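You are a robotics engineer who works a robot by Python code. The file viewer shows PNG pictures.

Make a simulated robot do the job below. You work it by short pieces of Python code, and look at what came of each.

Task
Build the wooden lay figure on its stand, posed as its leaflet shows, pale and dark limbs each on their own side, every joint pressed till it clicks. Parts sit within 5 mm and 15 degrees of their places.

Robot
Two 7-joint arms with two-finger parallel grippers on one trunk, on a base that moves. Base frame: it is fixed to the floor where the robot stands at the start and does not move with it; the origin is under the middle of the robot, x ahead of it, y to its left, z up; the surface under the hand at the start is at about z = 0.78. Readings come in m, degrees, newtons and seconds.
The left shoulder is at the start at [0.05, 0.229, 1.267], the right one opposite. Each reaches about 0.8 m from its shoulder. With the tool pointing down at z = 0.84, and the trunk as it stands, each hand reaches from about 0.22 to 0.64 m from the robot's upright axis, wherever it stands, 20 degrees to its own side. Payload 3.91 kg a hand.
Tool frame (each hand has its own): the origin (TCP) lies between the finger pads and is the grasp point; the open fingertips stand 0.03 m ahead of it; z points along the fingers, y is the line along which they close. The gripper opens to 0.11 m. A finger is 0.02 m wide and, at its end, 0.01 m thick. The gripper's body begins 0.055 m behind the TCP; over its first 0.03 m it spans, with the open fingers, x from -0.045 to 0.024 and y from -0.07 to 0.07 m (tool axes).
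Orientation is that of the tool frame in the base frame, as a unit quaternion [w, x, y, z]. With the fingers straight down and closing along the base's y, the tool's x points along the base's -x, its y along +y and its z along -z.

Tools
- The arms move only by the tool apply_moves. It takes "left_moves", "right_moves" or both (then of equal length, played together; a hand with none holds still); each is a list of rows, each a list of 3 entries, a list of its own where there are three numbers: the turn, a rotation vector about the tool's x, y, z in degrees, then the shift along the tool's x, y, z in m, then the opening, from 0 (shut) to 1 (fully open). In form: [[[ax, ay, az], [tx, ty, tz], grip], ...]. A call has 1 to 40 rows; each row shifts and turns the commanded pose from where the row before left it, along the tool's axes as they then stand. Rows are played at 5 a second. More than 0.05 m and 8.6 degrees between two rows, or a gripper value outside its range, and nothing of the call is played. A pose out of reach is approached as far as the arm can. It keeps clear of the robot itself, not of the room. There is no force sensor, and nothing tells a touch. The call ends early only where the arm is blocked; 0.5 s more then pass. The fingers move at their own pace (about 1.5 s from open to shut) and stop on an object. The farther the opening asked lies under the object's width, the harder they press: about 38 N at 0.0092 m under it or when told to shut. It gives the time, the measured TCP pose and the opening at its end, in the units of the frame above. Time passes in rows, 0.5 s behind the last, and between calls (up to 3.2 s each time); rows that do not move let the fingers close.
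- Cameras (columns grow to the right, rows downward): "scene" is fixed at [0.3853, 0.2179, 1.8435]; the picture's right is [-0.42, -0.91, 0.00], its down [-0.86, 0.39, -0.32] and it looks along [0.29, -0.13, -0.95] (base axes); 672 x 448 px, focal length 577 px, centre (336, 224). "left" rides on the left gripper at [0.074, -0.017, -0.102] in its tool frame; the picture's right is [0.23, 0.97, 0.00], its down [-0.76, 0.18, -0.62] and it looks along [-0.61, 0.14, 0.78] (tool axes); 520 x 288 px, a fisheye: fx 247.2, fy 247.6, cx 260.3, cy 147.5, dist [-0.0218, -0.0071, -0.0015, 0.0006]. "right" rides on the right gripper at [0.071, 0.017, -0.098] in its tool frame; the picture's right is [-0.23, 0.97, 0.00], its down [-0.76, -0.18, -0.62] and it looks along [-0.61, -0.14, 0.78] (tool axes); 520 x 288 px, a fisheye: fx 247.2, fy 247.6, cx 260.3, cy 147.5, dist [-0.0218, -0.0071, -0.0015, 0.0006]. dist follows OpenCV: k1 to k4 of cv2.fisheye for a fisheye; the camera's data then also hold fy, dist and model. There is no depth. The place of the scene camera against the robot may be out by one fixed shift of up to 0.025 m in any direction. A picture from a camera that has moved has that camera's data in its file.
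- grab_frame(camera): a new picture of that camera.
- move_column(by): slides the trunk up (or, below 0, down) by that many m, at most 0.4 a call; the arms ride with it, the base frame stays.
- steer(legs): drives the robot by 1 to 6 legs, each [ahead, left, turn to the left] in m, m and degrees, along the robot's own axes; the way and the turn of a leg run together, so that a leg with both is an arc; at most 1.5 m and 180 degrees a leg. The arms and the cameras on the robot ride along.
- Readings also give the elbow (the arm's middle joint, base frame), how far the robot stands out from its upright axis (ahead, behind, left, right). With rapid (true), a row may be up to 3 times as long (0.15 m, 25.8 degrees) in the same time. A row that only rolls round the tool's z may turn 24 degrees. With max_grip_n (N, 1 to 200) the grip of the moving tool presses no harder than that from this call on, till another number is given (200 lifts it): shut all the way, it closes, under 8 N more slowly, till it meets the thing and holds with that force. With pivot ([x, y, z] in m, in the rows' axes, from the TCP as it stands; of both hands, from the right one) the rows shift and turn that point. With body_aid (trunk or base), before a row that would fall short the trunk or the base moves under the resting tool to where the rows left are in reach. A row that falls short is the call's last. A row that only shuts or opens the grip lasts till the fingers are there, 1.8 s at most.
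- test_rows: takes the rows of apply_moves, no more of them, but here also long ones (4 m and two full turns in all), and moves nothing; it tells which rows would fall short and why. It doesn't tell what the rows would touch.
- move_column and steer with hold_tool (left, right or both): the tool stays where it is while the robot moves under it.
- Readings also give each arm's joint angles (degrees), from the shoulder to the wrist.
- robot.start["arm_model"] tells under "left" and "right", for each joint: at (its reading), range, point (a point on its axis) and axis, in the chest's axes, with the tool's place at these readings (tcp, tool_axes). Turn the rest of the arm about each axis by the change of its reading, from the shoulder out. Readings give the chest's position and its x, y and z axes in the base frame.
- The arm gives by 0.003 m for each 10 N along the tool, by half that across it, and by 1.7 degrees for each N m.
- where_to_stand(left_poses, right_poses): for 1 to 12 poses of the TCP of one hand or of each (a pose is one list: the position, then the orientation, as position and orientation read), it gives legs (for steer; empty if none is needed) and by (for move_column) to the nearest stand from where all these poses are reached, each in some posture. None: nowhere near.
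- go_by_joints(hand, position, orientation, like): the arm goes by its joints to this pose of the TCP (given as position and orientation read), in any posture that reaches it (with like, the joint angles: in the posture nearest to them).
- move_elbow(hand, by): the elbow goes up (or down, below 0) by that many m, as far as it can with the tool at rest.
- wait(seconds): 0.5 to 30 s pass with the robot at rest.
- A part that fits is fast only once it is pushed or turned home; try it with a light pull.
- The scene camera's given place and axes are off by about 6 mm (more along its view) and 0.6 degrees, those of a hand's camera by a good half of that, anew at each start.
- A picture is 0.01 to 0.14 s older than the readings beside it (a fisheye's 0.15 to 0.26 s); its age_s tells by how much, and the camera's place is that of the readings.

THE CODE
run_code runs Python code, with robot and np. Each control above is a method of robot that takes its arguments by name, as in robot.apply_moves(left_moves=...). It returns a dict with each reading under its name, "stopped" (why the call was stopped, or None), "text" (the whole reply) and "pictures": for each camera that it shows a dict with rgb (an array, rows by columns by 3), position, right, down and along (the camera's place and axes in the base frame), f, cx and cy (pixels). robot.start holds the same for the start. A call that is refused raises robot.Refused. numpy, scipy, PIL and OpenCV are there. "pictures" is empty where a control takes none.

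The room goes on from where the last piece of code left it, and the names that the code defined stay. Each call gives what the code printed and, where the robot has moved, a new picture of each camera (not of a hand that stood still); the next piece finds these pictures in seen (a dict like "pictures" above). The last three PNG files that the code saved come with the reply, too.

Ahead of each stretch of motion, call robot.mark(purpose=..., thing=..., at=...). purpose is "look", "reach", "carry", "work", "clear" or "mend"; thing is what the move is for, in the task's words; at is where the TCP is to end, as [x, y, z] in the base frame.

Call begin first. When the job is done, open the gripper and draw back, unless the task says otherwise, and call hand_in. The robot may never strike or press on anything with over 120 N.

Request:
begin()

```text
The code runs in /workdir/runs/start0.
time_s: 0.0
left_position: [0.5011, 0.1617, 1.1083]
left_orientation: [0.0, -0.001, 1.0, 0.0]
left_grip_width: 0.1101
left_joint angles: [108.8, 33.4, -111.3, 90.3, -74.2, 79.7, -127.4]
left_elbow: [0.3075, 0.3828, 1.3471]
right_position: [0.5193, -0.2521, 1.0021]
right_orientation: [0.0, 0.0, 1.0, 0.001]
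right_grip_width: 0.1099
right_joint angles: [44.5, 26.0, -27.5, 85.5, 41.7, -115.1, 24.8]
right_elbow: [0.2597, -0.3551, 1.0778]
trunk travel left (down, up): [-0.487, 0.016]
robot x, y, heading: [-0.0004, -0.0018, -0.0]
stands out: [0.564, 0.295, 0.455, 0.427]
chest position: [-0.0, -0.0, 1.267]
chest axes: [[1.0, 0.0, 0.0], [0.0, 1.0, 0.0], [0.0, 0.0, 1.0]]
at 0 s; pictures: scene, right, left
```

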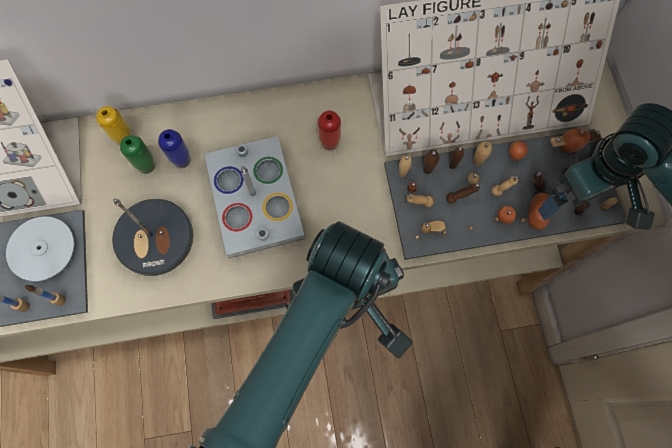

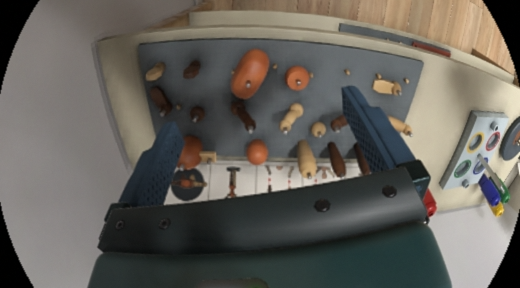

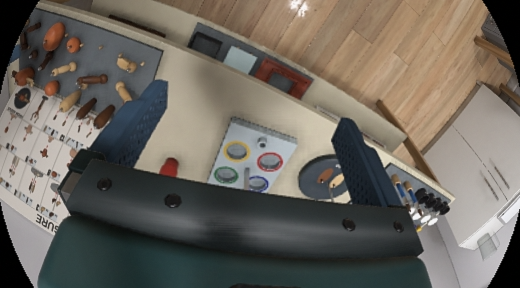

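```python
from PIL import Image
import cv2, os
print(os.getcwd())
print(robot.start.keys())
P=robot.start['pictures']
for k,v in P.items():
    print(k,{a:b for a,b in v.items() if a!='rgb'})
print(robot.start['arm_model'])
def crop(rgb,box,s,name):
    im=Image.fromarray(rgb).crop(box); im=im.resize((int(im.width*s),int(im.height*s)),Image.BICUBIC); im.save(name)
crop(P['scene']['rgb'],(370,0,640,170),5,'a.png')
crop(P['scene']['rgb'],(370,110,650,270),5,'b.png')
crop(P['scene']['rgb'],(80,90,330,290),5,'c.png')
```

```text
/workdir/runs/start0
dict_keys(['stopped', 'text', 'time_s', 'left_position', 'left_orientation', 'left_grip_width', 'left_joint angles', 'left_elbow', 'right_position', 'right_orientation', 'right_grip_width', 'right_joint angles', 'right_elbow', 'trunk travel left (down, up)', 'robot x, y, heading', 'stands out', 'chest position', 'chest axes', 'pictures', 'arm_model'])
scene {'position': array([0.3853, 0.2179, 1.8435]), 'right': array([-0.4164, -0.9092,  0.    ]), 'down': array([-0.862 ,  0.3948, -0.3179]), 'along': array([ 0.289 , -0.1323, -0.9481]), 'f': 576.7, 'cx': 336.0, 'cy': 224.0, 'age_s': 0.04}
right {'position': array([ 0.4459, -0.2357,  1.1004]), 'right': array([0.2259, 0.9742, 0.001 ]), 'down': array([ 0.7613, -0.1772,  0.6237]), 'along': array([ 0.6078, -0.1401, -0.7816]), 'f': 247.2, 'cx': 260.3, 'cy': 147.5, 'fy': 247.6, 'dist': array([-0.0218, -0.0071, -0.0015,  0.0006]), 'model': 'fisheye', 'age_s': 0.23}
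left {'position': array([0.4286, 0.144 , 1.211 ]), 'right': array([-0.228 ,  0.9737, -0.001 ]), 'down': array([0.7617, 0.179 , 0.6228]), 'along': array([ 0.6066,  0.1412, -0.7824]), 'f': 247.2, 'cx': 260.3, 'cy': 147.5, 'fy': 247.6, 'dist': array([-0.0218, -0.0071, -0.0015,  0.0006]), 'model': 'fisheye', 'age_s': 0.167}
{'left': {'at': [108.83, 33.44, -111.28, 90.32, -74.19, 79.66, -127.42], 'range': [[-66.0, 170.0], [-23.0, 147.0], [-147.0, 147.0], [2.0, 144.0], [-164.0, 164.0], [-115.0, 115.0], [-172.0, 172.0]], 'point': [[0.05, 0.1646, 0.0], [0.05, 0.229, 0.0], [0.1235, 0.2802, 0.0251], [0.3069, 0.3843, 0.08], [0.3802, 0.3203, 0.0681], [0.5024, 0.161, 0.0315], [0.5024, 0.161, -0.0235]], 'axis': [[0.0, -1.0, 0.0], [-0.3228, 0.0, 0.9465], [-0.7898, -0.551, -0.2694], [0.1115, 0.3029, -0.9465], [-0.5987, 0.7807, 0.1793], [0.7936, 0.6085, 0.0004], [-0.0004, -0.0001, 1.0]], 'slides': [False, False, False, False, False, False, False], 'tcp': [0.5024, 0.161, -0.1585], 'tool_axes': [[-1.0, -0.001, -0.0004], [-0.001, 1.0, 0.0001], [0.0004, 0.0001, -1.0]]}, 'right': {'at': [44.49, 26.04, -27.54, 85.51, 41.65, -115.14, 24.8], 'range': [[-66.0, 170.0], [-23.0, 147.0], [-147.0, 147.0], [2.0, 144.0], [-164.0, 164.0], [-115.0, 115.0], [-172.0, 172.0]], 'point': [[0.05, -0.1646, 0.0], [0.05, -0.229, 0.0], [0.1086, -0.2698, -0.0596], [0.2607, -0.3568, -0.1892], [0.3509, -0.3297, -0.1619], [0.5185, -0.2522, -0.0753], [0.5185, -0.2523, -0.1303]], 'axis': [[0.0, -1.0, 0.0], [-0.7134, 0.0, -0.7007], [0.6296, -0.439, -0.641], [0.0571, -0.7966, 0.6017], [0.8217, 0.3798, 0.4248], [0.4195, -0.9077, 0.0001], [0.0, -0.0001, -1.0]], 'slides': [False, False, False, False, False, False, False], 'tcp': [0.5185, -0.2523, -0.2653], 'tool_axes': [[-1.0, 0.0, 0.0], [0.0, 1.0, -0.0001], [0.0, -0.0001, -1.0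]]}}
at 0 s; pictures: a.png, b.png, c.png
```

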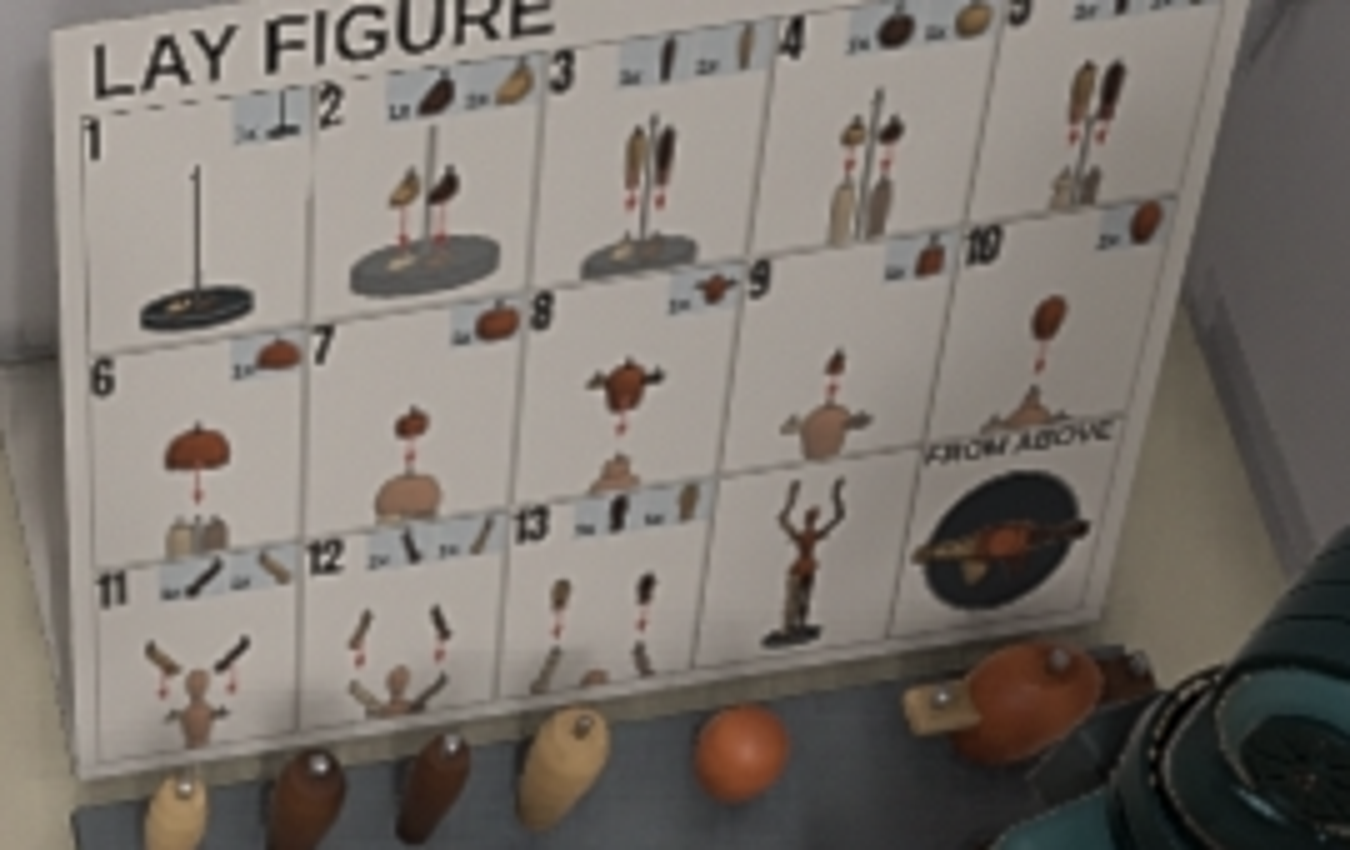

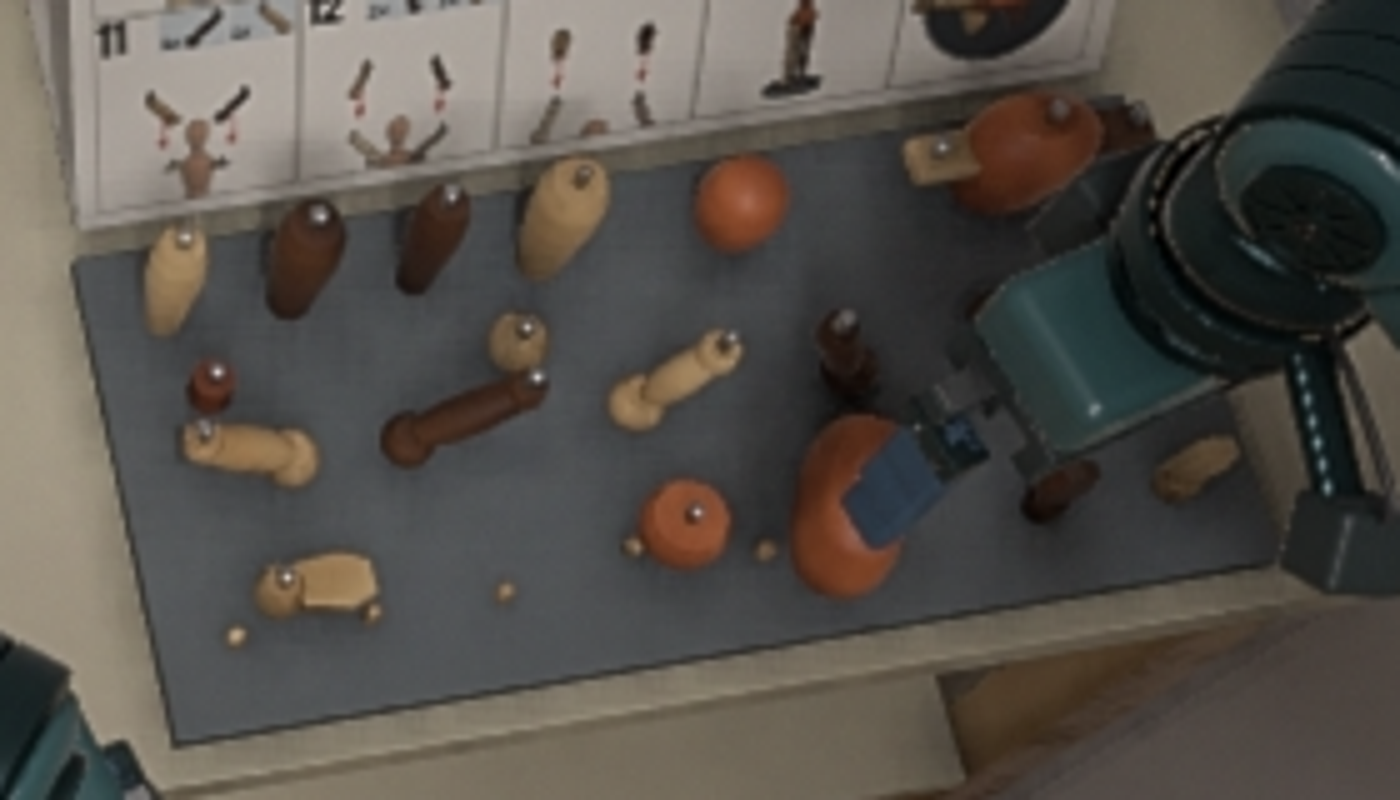

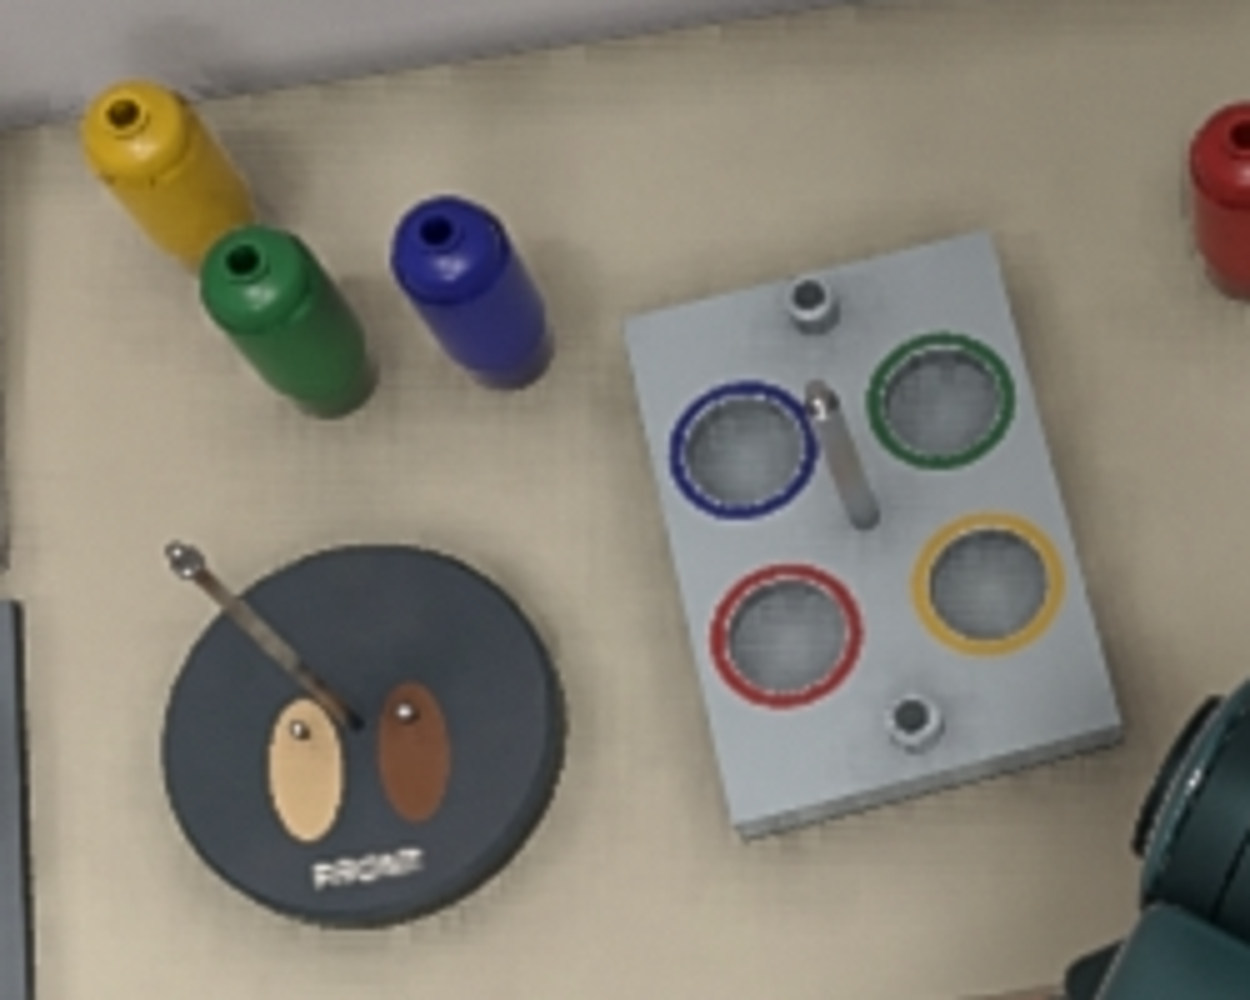

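```python
fr={}
for c in ['scene','left','right']:
    L=[]
    for i in range(6):
        r=robot.grab_frame(camera=c)
        L.append(r['pictures'][c]['rgb'].astype(float))
    print(c,r['time_s'] if 'time_s' in r else r.keys(), np.abs(L[0]-L[1]).mean())
    fr[c]=np.mean(L,0).astype(np.uint8)
crop(fr['right'],(110,20,450,220),4,'a.png')
crop(fr['left'],(0,0,200,240),5,'b.png')
crop(fr['scene'],(0,0,672,448),2,'c.png')
```

```text
scene dict_keys(['stopped', 'text', 'taken', 'pictures']) 0.8000139508928571
left dict_keys(['stopped', 'text', 'taken', 'pictures']) 5.049198717948718
right dict_keys(['stopped', 'text', 'taken', 'pictures']) 8.21724091880342
at 0 s; pictures: a.png, b.png, c.png
```

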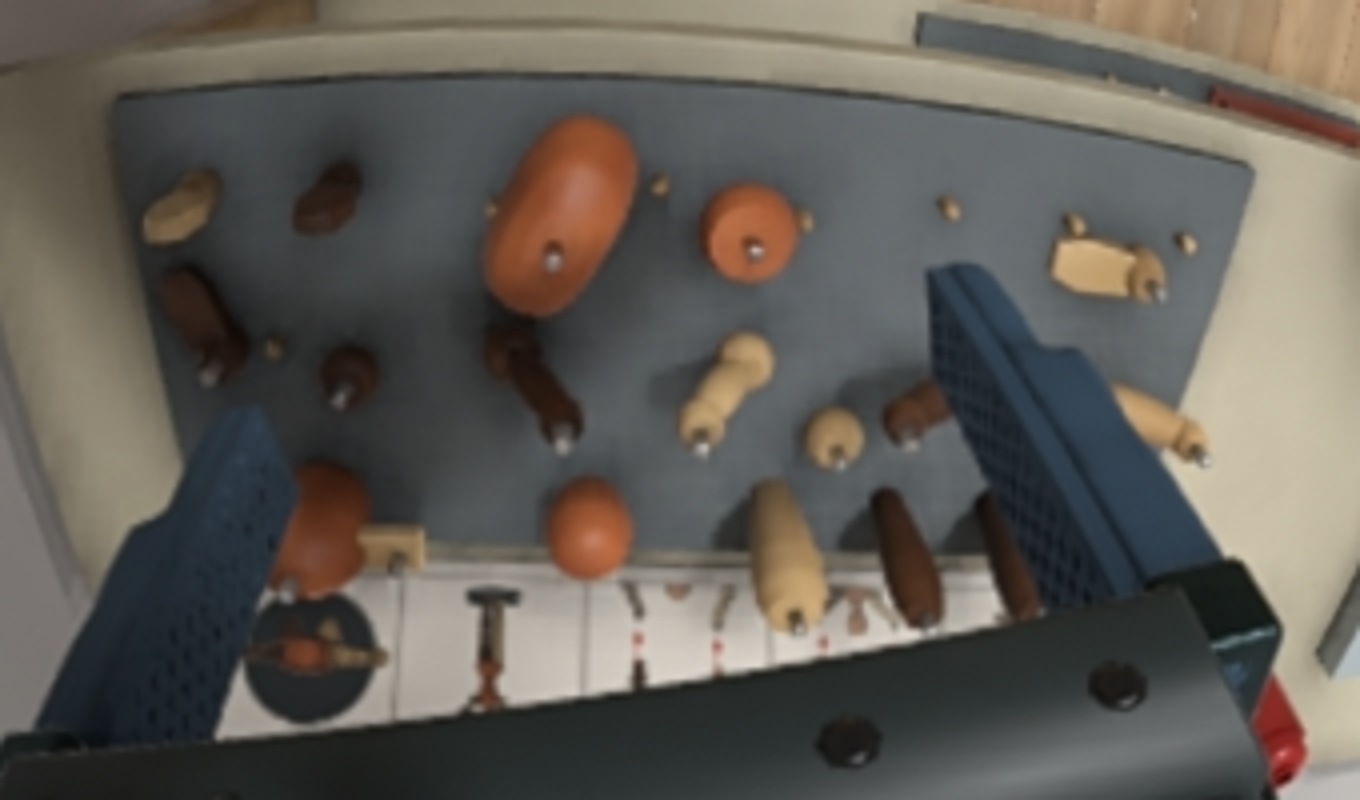

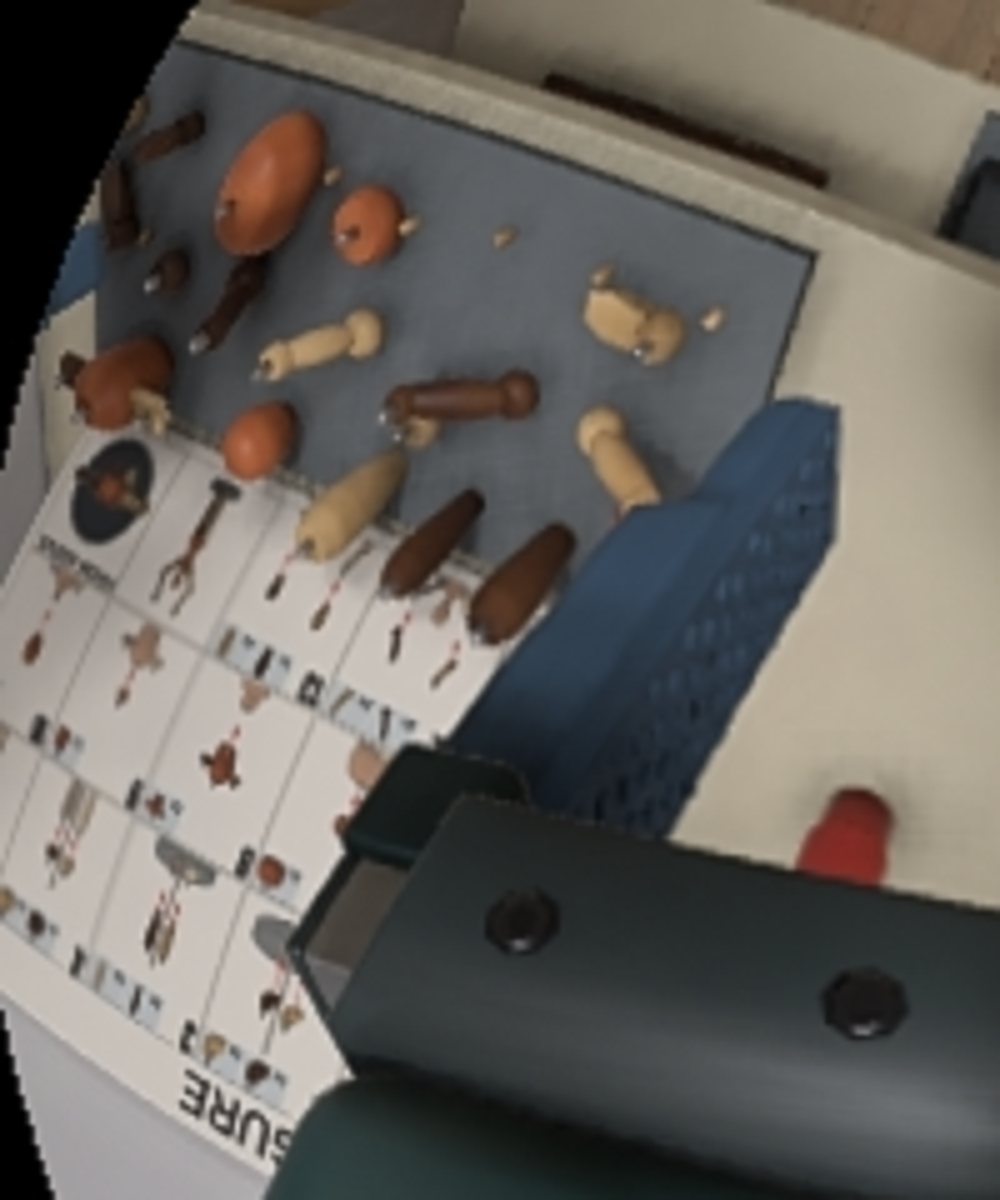

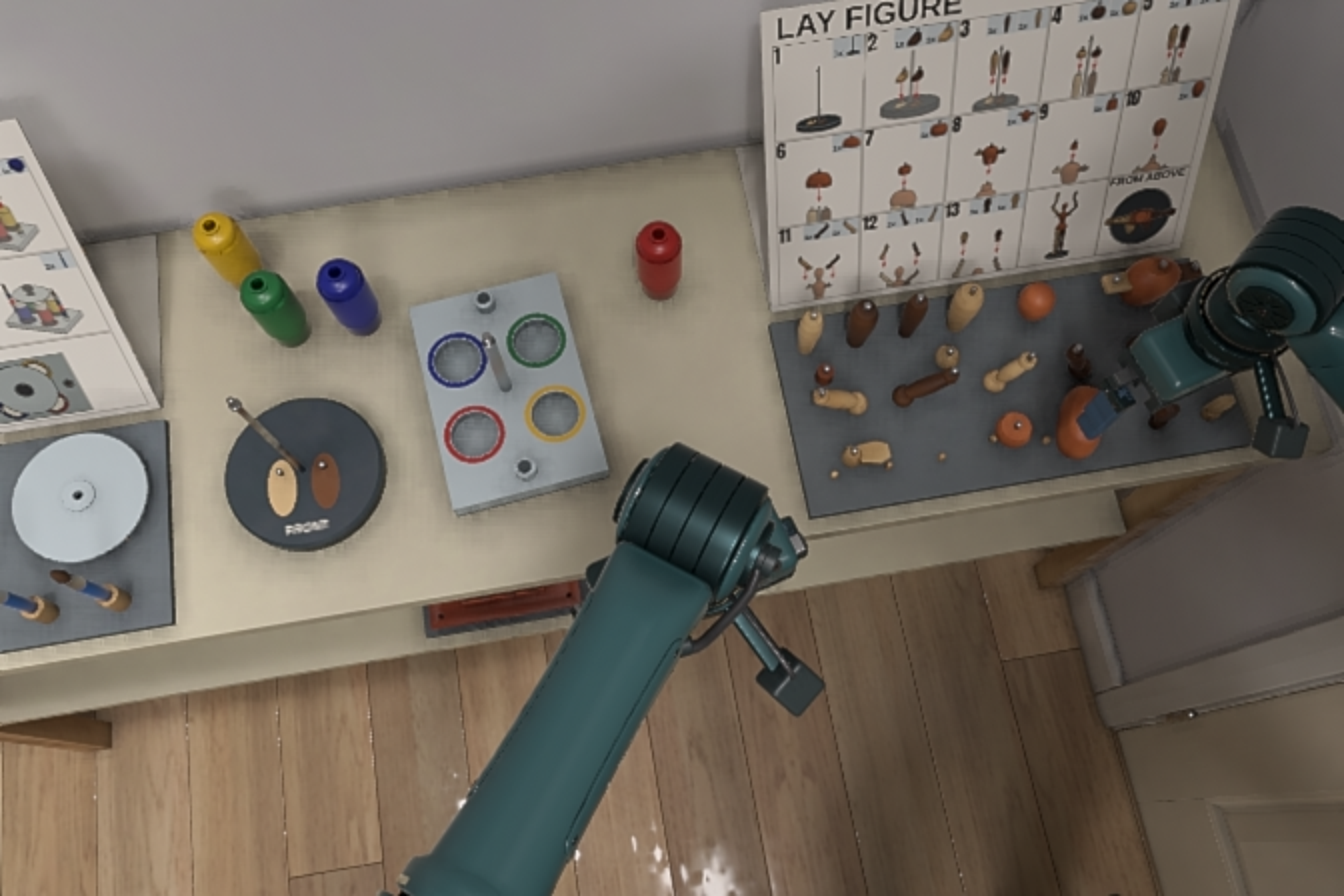

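```python
from scipy.spatial.transform import Rotation as Rot
from scipy.optimize import least_squares
np.set_printoptions(precision=4,suppress=True,linewidth=160)
def axes(c):
    M=np.array([c['right'],c['down'],c['along']]).T
    U,S,Vt=np.linalg.svd(M); return U@Vt
def ray(c,u,v):
    if c.get('model')=='fisheye':
        x=(u-c['cx'])/c['f']; y=(v-c['cy'])/c['fy']; rd=np.hypot(x,y); th=rd; k=c['dist']
        for _ in range(20):
            th=rd/(1+k[0]*th**2+k[1]*th**4+k[2]*th**6+k[3]*th**8)
        d=np.array([np.sin(th)*x/max(rd,1e-12),np.sin(th)*y/max(rd,1e-12),np.cos(th)])
    else:
        d=np.array([(u-c['cx'])/c['f'],(v-c['cy'])/c['f'],1]); d/=np.linalg.norm(d)
    return axes(c)@d
def proj(c,p):
    q=(np.asarray(p,float)-c['position'])@axes(c)
    if c.get('model')=='fisheye':
        r=np.hypot(q[...,0],q[...,1]); th=np.arctan2(r,q[...,2]); k=c['dist']
        rd=th*(1+k[0]*th**2+k[1]*th**4+k[2]*th**6+k[3]*th**8)
        return np.stack([c['cx']+c['f']*rd*q[...,0]/np.maximum(r,1e-12),c['cy']+c['fy']*rd*q[...,1]/np.maximum(r,1e-12)],-1)
    return np.stack([c['cx']+c['f']*q[...,0]/q[...,2],c['cy']+c['f']*q[...,1]/q[...,2]],-1)
def onz(c,u,v,z):
    d=ray(c,u,v); return c['position']+d*(z-c['position'][2])/d[2]
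def tri(obs):
    A=np.zeros((3,3)); b=np.zeros(3)
    for c,u,v in obs:
        d=ray(c,u,v); M=np.eye(3)-np.outer(d,d); A+=M; b+=M@c['position']
    p=np.linalg.solve(A,b)
    return p,[np.round(proj(c,p)-[u,v],1).tolist() for c,u,v in obs]
S0,L0,R0=P['scene'],P['left'],P['right']
for n,(u,v) in dict(mat_bl=(404.5,258.5),mat_tl=(384.5,162),mat_br=(626,222),stand=(152.5,237),edge1=(0,335),edge2=(400,268),back1=(100,118),back2=(370,74),red=(330,142),leaf_l=(386,155),leaf_r=(590,124)).items():
    print(n,onz(S0,u,v,0.78))
# mat corners from the right cam
print(onz(R0,110+1252/4,20+168/4,0.78),onz(R0,110+118/4,20+97/4,0.78),onz(L0,815/5,255/5,0.78))
print(tri([(R0,110+1252/4-.5,20+168/4-.5),(L0,815/5-.5,255/5-.5)]))
print(tri([(R0,110+1252/4-.5,20+168/4-.5),(S0,370+175/5-.5,110+746/5-.5),(L0,815/5-.5,255/5-.5)]))
```

```text
mat_bl [ 0.592  -0.0204  0.78  ]
mat_tl [ 0.7887 -0.0745  0.78  ]
mat_br [ 0.4781 -0.4457  0.78  ]
stand [0.8329 0.4025 0.78  ]
edge1 [0.7706 0.7167 0.78  ]
edge2 [ 0.5789 -0.0042  0.78  ]
back1 [1.1239 0.4177 0.78  ]
back2 [ 0.9858 -0.1368  0.78  ]
red [0.8752 0.007  0.78  ]
leaf_l [ 0.8014 -0.0841  0.78  ]
leaf_r [ 0.6891 -0.4981  0.78  ]
[ 0.5869 -0.0081  0.78  ] [ 0.476  -0.4166  0.78  ] [ 0.581  -0.0068  0.78  ]
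(array([ 0.5834, -0.0089,  0.7789]), [[-0.1, -1.7], [-0.4, 1.4]])
(array([ 0.5853, -0.0129,  0.7822]), [[-1.1, 0.3], [-1.8, 4.2], [-3.0, 2.6]])
at 0 s; pictures: none, as the robot has not moved
```

```python
def sc(u,v): return (S0,370+u/5-.5,110+v/5-.5)
def rc(u,v): return (R0,110+u/4-.5,20+v/4-.5)
def lc(u,v): return (L0,u/5-.5,v/5-.5)
A_=np.array([np.cos(np.radians(-15)),np.sin(np.radians(-15)),0]); B_=np.array([-A_[1],A_[0],0])
def ab(p): return np.array([p@A_,p@B_,p[2]])
O=dict(waist=[sc(695,513),rc(756,250),lc(341,237)],pfoot=[sc(286,578),rc(1160,292),lc(640,353)],
 pfore=[sc(729,340),rc(702,447),lc(259,376)],dfore=[sc(845,321),rc(562,440),lc(198,342)],
 dupper=[sc(537,377),rc(908,438),lc(383,418)],pknee=[sc(526,328),rc(839,460),lc(398,438)],pthigh=[sc(583,176),rc(797,622),lc(299,551)],
 pelvis=[rc(553,260),lc(221,211)],dknee=[rc(340,397),lc(150,287)],pupper=[sc(205,431),rc(1203,458)],head=[sc(742,203),rc(590,527),lc(260,440)],
 chestneck=[sc(1058,107),rc(287,595)],chestpale=[sc(941,149),rc(397,567)],dshin=[sc(451,194),rc(930,625)])
for n,o in O.items():
    p,e=tri(o); print(n,p,ab(p),e)
crop(fr['left'],(280,130,460,240),7,'a.png')
crop(fr['scene'],(510,80,610,140),12,'b.png')
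crop(fr['right'],(160,155,250,210),14,'c.png')
```

```text
waist [ 0.5769 -0.2215  0.8191] [ 0.6146 -0.0646  0.8191] [[-2.5, 5.0], [-3.5, 2.4], [-1.8, 2.3]]
pfoot [ 0.62   -0.0731  0.8117] [0.6178 0.0899 0.8117] [[-2.0, 4.6], [-1.9, 1.8], [-2.4, 2.0]]
pfore [ 0.6255 -0.2517  0.8511] [ 0.6693 -0.0812  0.8511] [[-3.5, 5.1], [-4.8, 3.4], [-1.4, 1.7]]
dfore [ 0.6139 -0.2949  0.8491] [ 0.6693 -0.126   0.8491] [[-3.7, 5.6], [-5.8, 3.3], [-1.1, 2.4]]
dupper [ 0.6432 -0.1836  0.8435] [ 0.6688 -0.0109  0.8435] [[-2.7, 5.3], [-3.7, 3.8], [-1.5, 1.6]]
pknee [ 0.6714 -0.2034  0.8112] [ 0.7011 -0.0227  0.8112] [[-2.4, 5.1], [-3.4, 3.2], [-1.1, 1.7]]
pthigh [ 0.7019 -0.2315  0.8613] [ 0.7379 -0.042   0.8613] [[-2.6, 5.7], [-4.6, 4.6], [-0.3, 1.6]]
pelvis [ 0.5544 -0.2756  0.8385] [ 0.6068 -0.1227  0.8385] [[-0.2, -1.4], [-0.2, 0.8]]
dknee [ 0.596  -0.3632  0.8176] [ 0.6697 -0.1966  0.8176] [[-0.0, -0.0], [-0.0, 0.0]]
pupper [ 0.6755 -0.0656  0.8472] [0.6695 0.1115 0.8472] [[-0.4, 3.8], [-1.6, 4.4]]
head [ 0.6836 -0.3042  0.8085] [ 0.739  -0.1169  0.8085] [[-4.1, 5.8], [-5.3, 3.4], [-0.9, 1.9]]
chestneck [ 0.6648 -0.4205  0.8403] [ 0.751  -0.2341  0.8403] [[-5.4, 3.2], [-6.1, 3.5]]
chestpale [ 0.6679 -0.3746  0.8338] [ 0.7421 -0.189   0.8338] [[-4.4, 3.9], [-5.4, 4.5]]
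dshin [ 0.7155 -0.1827  0.8652] [0.7384 0.0087 0.8652] [[-2.1, 5.1], [-3.6, 6.0]]
at 0 s; pictures: a.png, b.png, c.png
```

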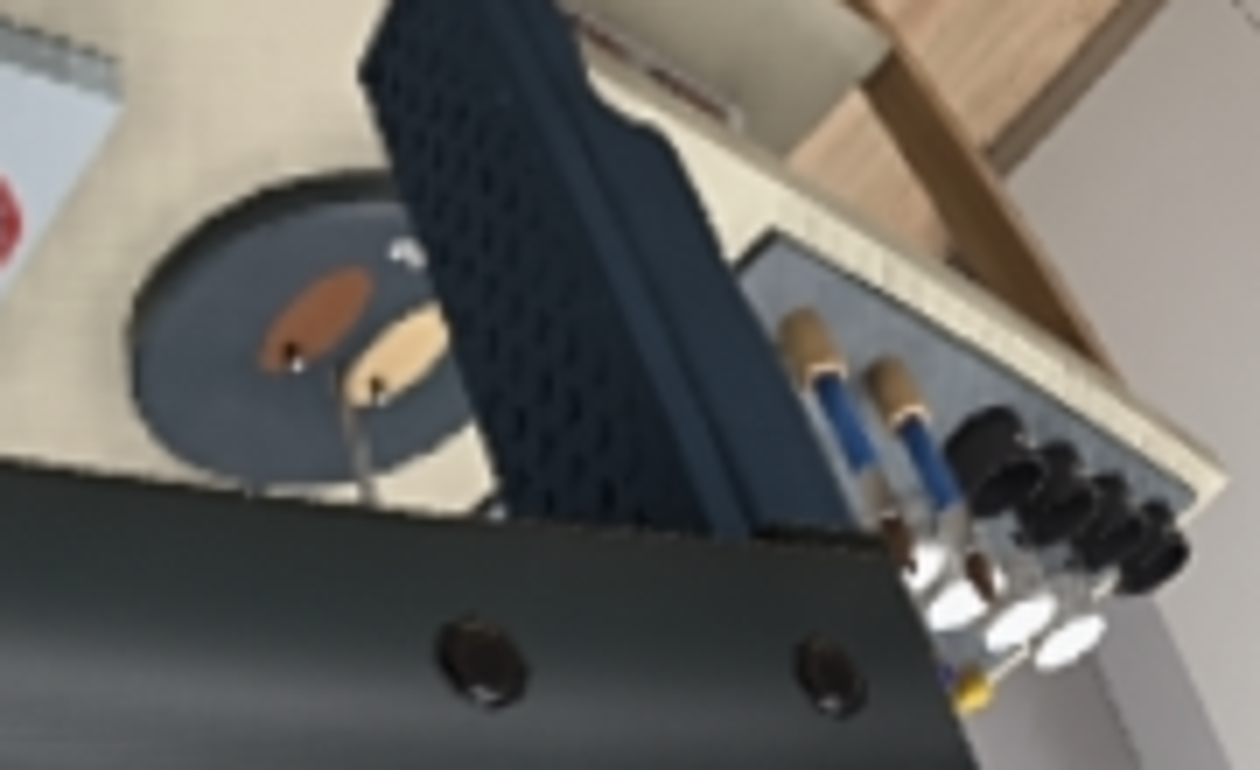

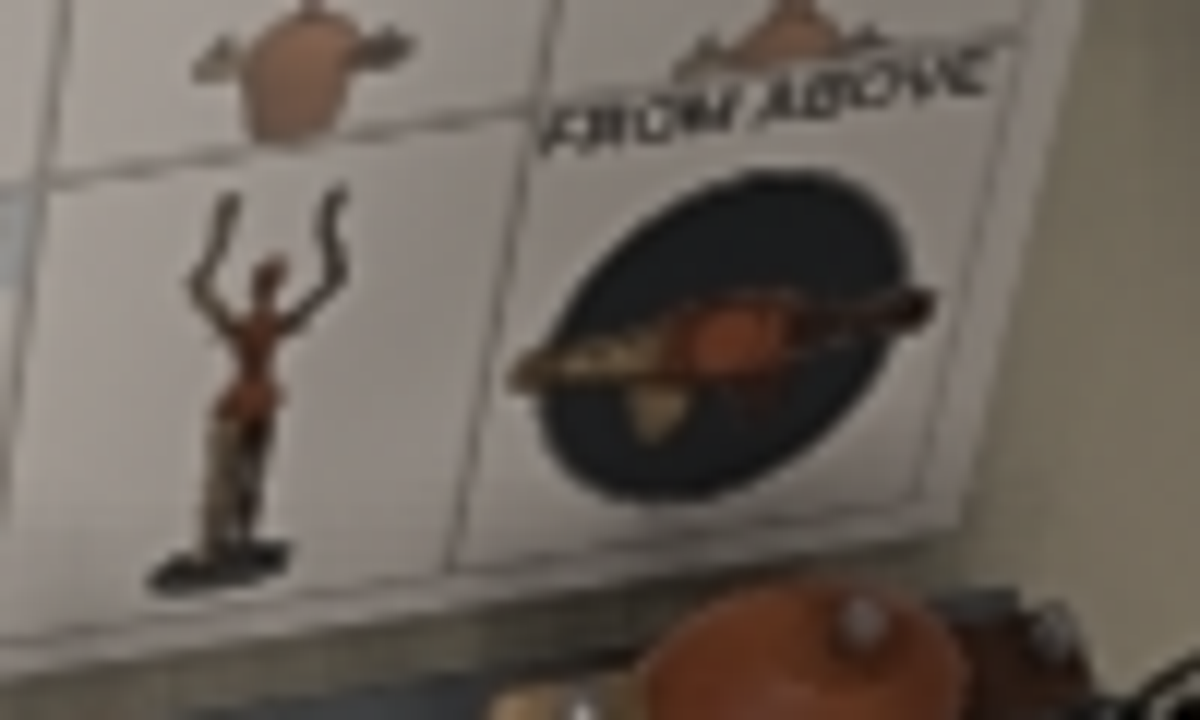

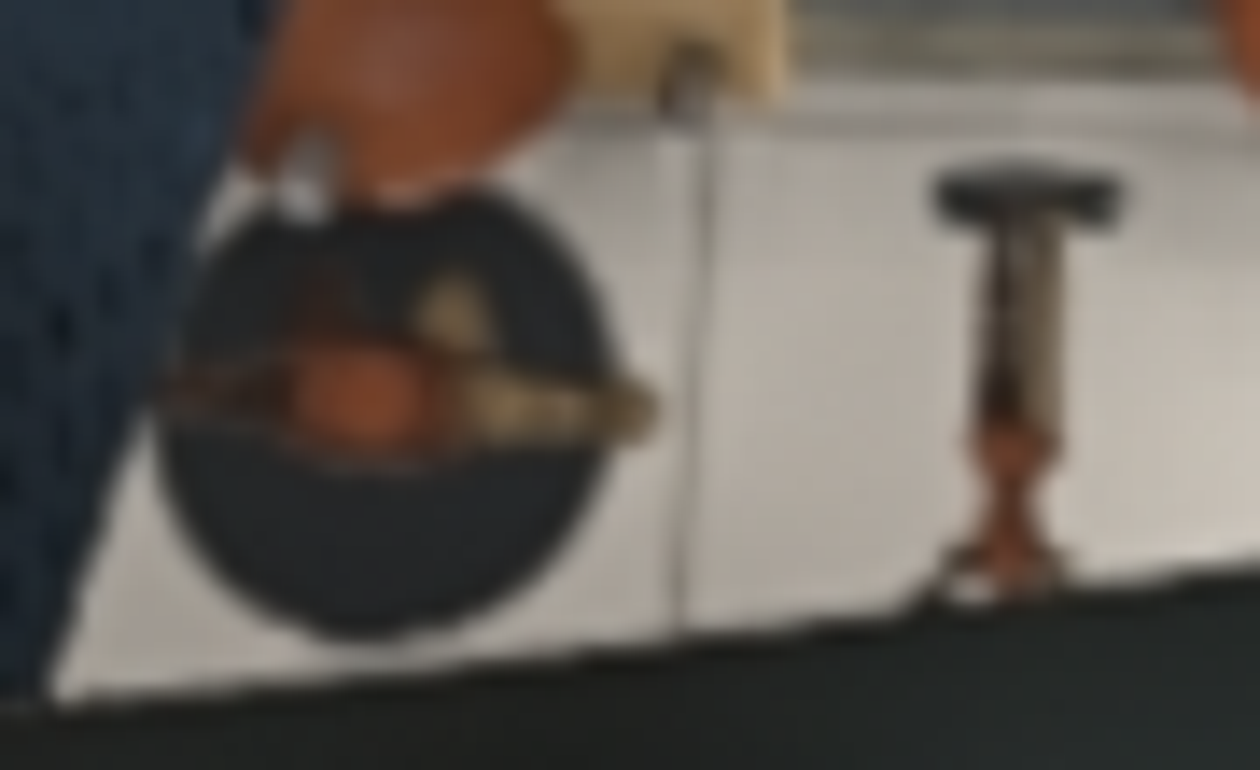

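```python
def s3(u,v): return (S0,80+u/5-.5,90+v/5-.5)
def l3(u,v): return (L0,280+u/7-.5,130+v/7-.5)
for n,o in dict(dpin=[s3(406,712),l3(296,360)],ppin=[s3(300,730),l3(378,395)]).items():
    p,e=tri(o); print(n,p,ab(p),e)
for z in (0.792,0.80):
    pb=onz(*s3(357,722),z); print('rod base',pb,ab(pb))
    for n,uv in dict(pp=(300,730),dp=(406,712)).items(): print(n,ab(onz(*s3(*uv),z+0.008)))
    for h in (0.94,0.96,0.98,1.0): print(h,ab(onz(*s3(178,552),h)))
print([ab(onz(*s3(*uv),0.795)) for uv in [(163,745),(550,715),(370,545),(350,915)]])
# rectify leaflet
src=np.float32([[370+85/5,118/5],[370+1222/5,-28/5],[370+1082/5,610/5],[370+98/5,760/5]])-.5
H=cv2.getPerspectiveTransform(src,np.float32([[30,30],[1530,30],[1530,1130],[30,1130]]))
Image.fromarray(cv2.warpPerspective(fr['scene'],H,(1560,1160),flags=cv2.INTER_CUBIC)).save('a.png')
crop(fr['scene'],(520,90,672,250),7,'b.png')
crop(fr['scene'],(280,205,430,370),7,'c.png')
```

```text
dpin [0.8247 0.3875 0.7953] [0.6963 0.5877 0.7953] [[-1.7, 3.3], [-2.5, 1.2]]
ppin [0.8341 0.4256 0.7971] [0.6955 0.6269 0.7971] [[-1.5, 3.1], [-2.2, 1.2]]
rod base [0.8351 0.4012 0.792 ] [0.7028 0.6037 0.792 ]
pp [0.7002 0.623  0.8   ]
dp [0.7007 0.5828 0.8   ]
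0.94 [0.7182 0.6176 0.94  ]
0.96 [0.7093 0.6108 0.96  ]
0.98 [0.7004 0.604  0.98  ]
1.0 [0.6915 0.5972 1.    ]
rod base [0.8316 0.3998 0.8   ] [0.6998 0.6015 0.8   ]
pp [0.6973 0.6206 0.808 ]
dp [0.6978 0.5807 0.808 ]
0.94 [0.7182 0.6176 0.94  ]
0.96 [0.7093 0.6108 0.96  ]
0.98 [0.7004 0.604  0.98  ]
1.0 [0.6915 0.5972 1.    ]
[array([0.7048, 0.6762, 0.795 ]), array([0.6922, 0.53  , 0.795 ]), array([0.7733, 0.5931, 0.795 ]), array([0.6264, 0.6104, 0.795 ])]
at 0 s; pictures: a.png, b.png, c.png
```

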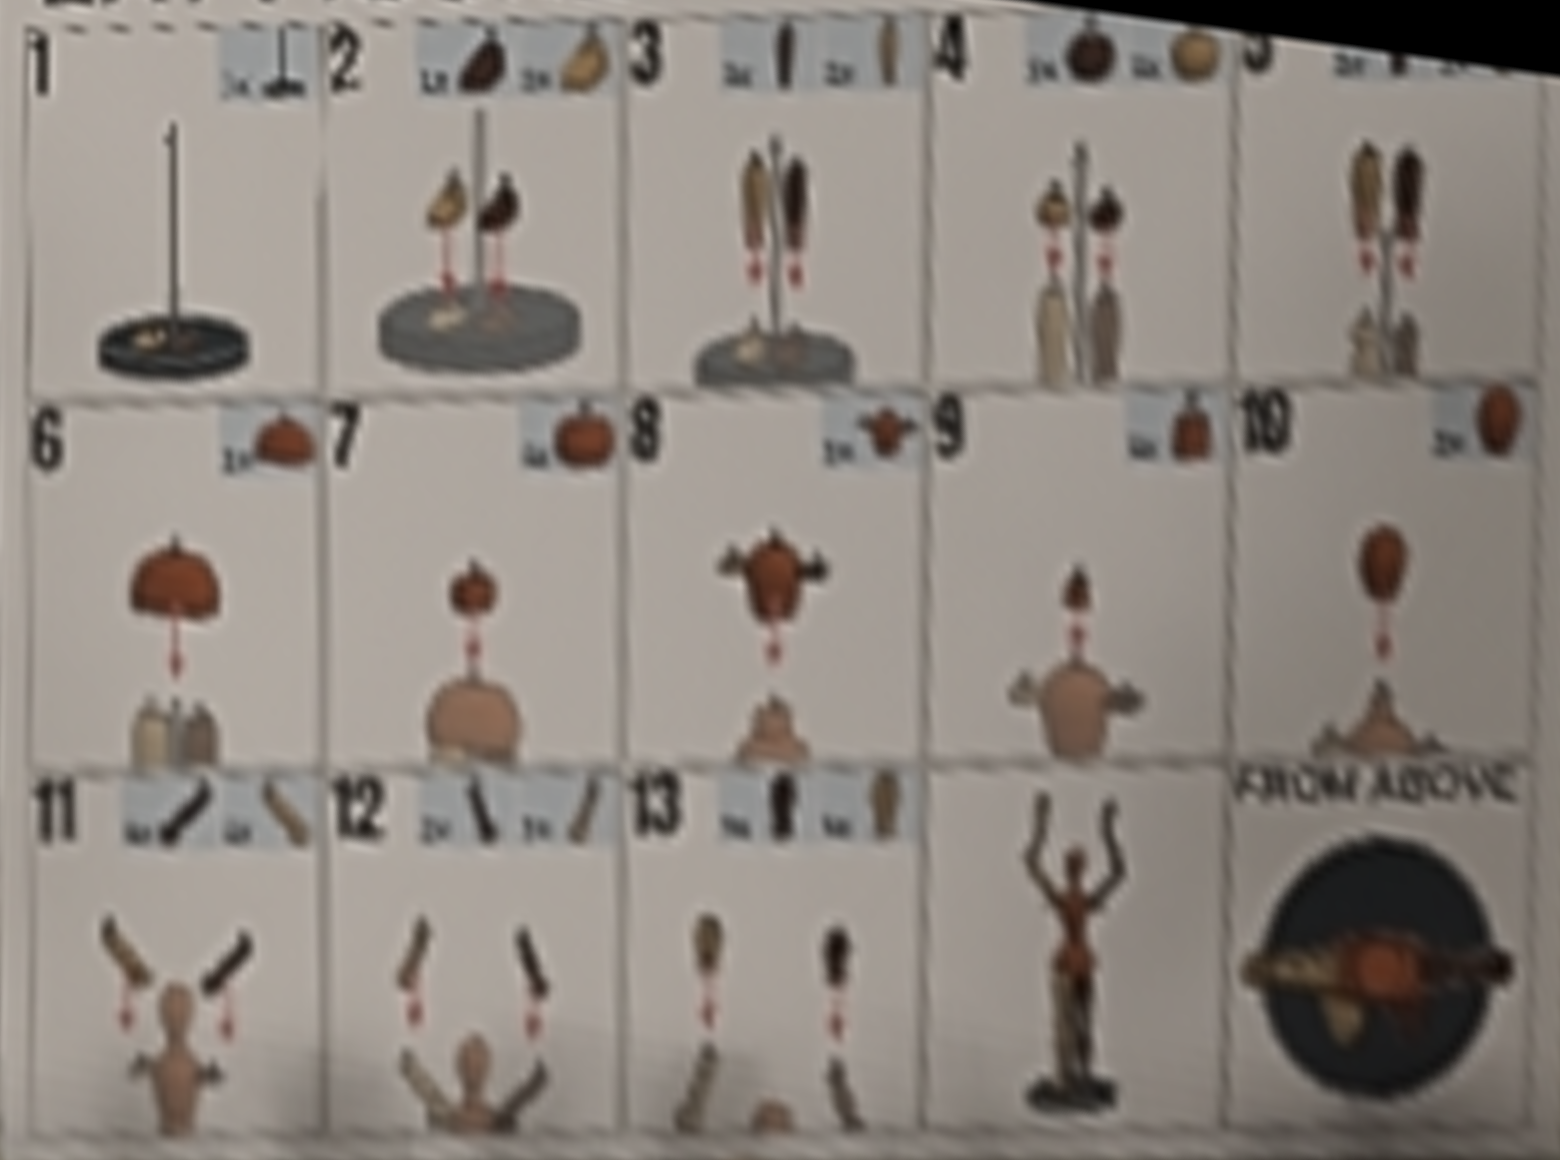

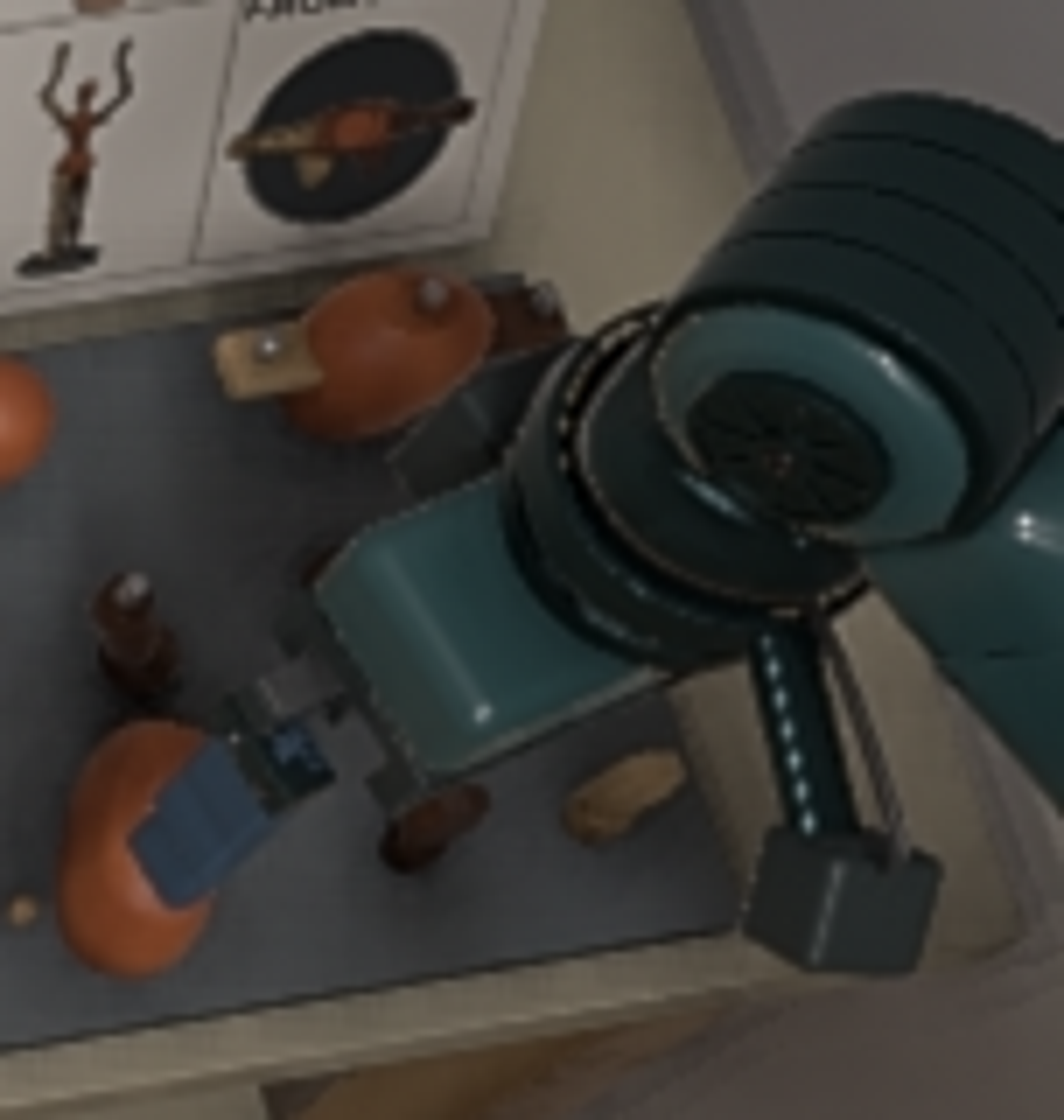

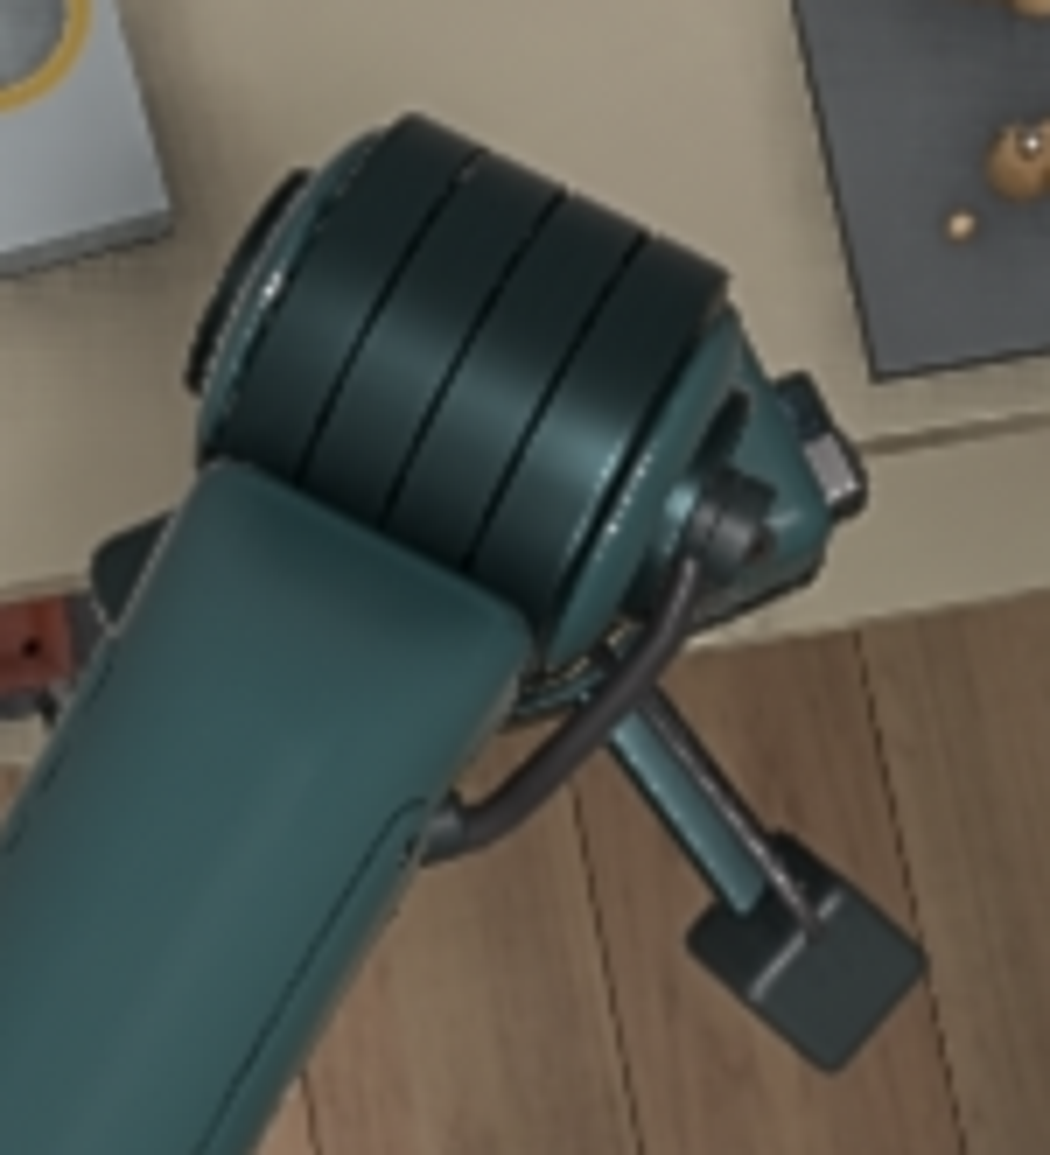

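```python
import time
AM=robot.start['arm_model']
def fk(h,q):
    m=AM[h]; R=np.eye(3); t=np.zeros(3); pts=[]
    for i in range(7):
        ax=np.array(m['axis'][i]); ax=ax/np.linalg.norm(ax); pt=np.array(m['point'][i])
        pts.append(R@pt+t)
        Ri=Rot.from_rotvec(ax*np.radians(q[i]-m['at'][i])).as_matrix()
        t=t+R@(pt-Ri@pt); R=R@Ri
    return R@np.array(m['tcp'])+t, R@np.array(m['tool_axes']).T, np.array(pts)
def q2R(q): return Rot.from_quat([q[1],q[2],q[3],q[0]]).as_matrix()
def R2q(R):
    q=Rot.from_matrix(R).as_quat(); return [float(q[3]),float(q[0]),float(q[1]),float(q[2])]
TH=np.radians(-15)
RT=Rot.from_euler('z',TH).as_matrix()   # table frame -> base frame
def W(p): return RT@np.asarray(p,float)
def ori(phi,t):
    t=np.radians(t)
    M=np.array([[-np.cos(t),0,-np.sin(t)],[0,1,0],[np.sin(t),0,-np.cos(t)]]).T
    return RT@Rot.from_euler('z',phi,degrees=True).as_matrix()@M
r=robot.test_rows(left_moves=[[[0,0,90],[0.0,0.5,0],1]])
print(r)
r=robot.test_rows(left_moves=[[[0,0,90],[0.1,0.0,0],1]])
print(r)
print(robot.start['text'])
print([m for m in dir(robot) if not m.startswith('_')])
print(ab(onz(*s3(863,520),0.80)),[ab(onz(*s3(820,395),z)) for z in (0.88,0.9,0.92)])
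```

```text
{'stopped': None, 'text': 'left hand would fall short: row 1 (row 1: joint 7 at its end (1 is at the shoulder); short by 0.348 m and 62.0 degrees; no clear posture reaches the last pose from here; it does with the base 0.1 m ahead and 0.0 to the left; it does with the tool turned by [30.0, 0.0, 0.0] degrees about the base axes; with body_aid the robot looks for a place from which the rows are in reach)', 'left hand would fall short': 'row 1 (row 1: joint 7 at its end (1 is at the shoulder); short by 0.348 m and 62.0 degrees; no clear posture reaches the last pose from here; it does with the base 0.1 m ahead and 0.0 to the left; it does with the tool turned by [30.0, 0.0, 0.0] degrees about the base axes; with body_aid the robot looks for a place from which the rows are in reach)', 'pictures': {}}
{'stopped': None, 'text': 'left hand would fall short: row 1 (row 1: joint 7 at its end (1 is at the shoulder); short by 0.035 m and 33.0 degrees; another posture of the arm reaches the last pose; with body_aid the robot looks for a place from which the rows are in reach)', 'left hand would fall short': 'row 1 (row 1: joint 7 at its end (1 is at the shoulder); short by 0.035 m and 33.0 degrees; another posture of the arm reaches the last pose; with body_aid the robot looks for a place from which the rows are in reach)', 'pictures': {}}
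time_s: 0.0
left_position: [0.5011, 0.1617, 1.1083]
left_orientation: [0.0, -0.001, 1.0, 0.0]
left_grip_width: 0.1101
left_joint angles: [108.8, 33.4, -111.3, 90.3, -74.2, 79.7, -127.4]
left_elbow: [0.3075, 0.3828, 1.3471]
right_position: [0.5193, -0.2521, 1.0021]
right_orientation: [0.0, 0.0, 1.0, 0.001]
right_grip_width: 0.1099
right_joint angles: [44.5, 26.0, -27.5, 85.5, 41.7, -115.1, 24.8]
right_elbow: [0.2597, -0.3551, 1.0778]
trunk travel left (down, up): [-0.487, 0.016]
robot x, y, heading: [-0.0004, -0.0018, -0.0]
stands out: [0.564, 0.295, 0.455, 0.427]
chest position: [-0.0, -0.0, 1.267]
chest axes: [[1.0, 0.0, 0.0], [0.0, 1.0, 0.0], [0.0, 0.0, 1.0]]
['Refused', 'start']
[0.7496 0.4021 0.8   ] [array([0.7675, 0.4046, 0.88  ]), array([0.7581, 0.4026, 0.9   ]), array([0.7487, 0.4007, 0.92  ])]
at 0 s; pictures: scene
```

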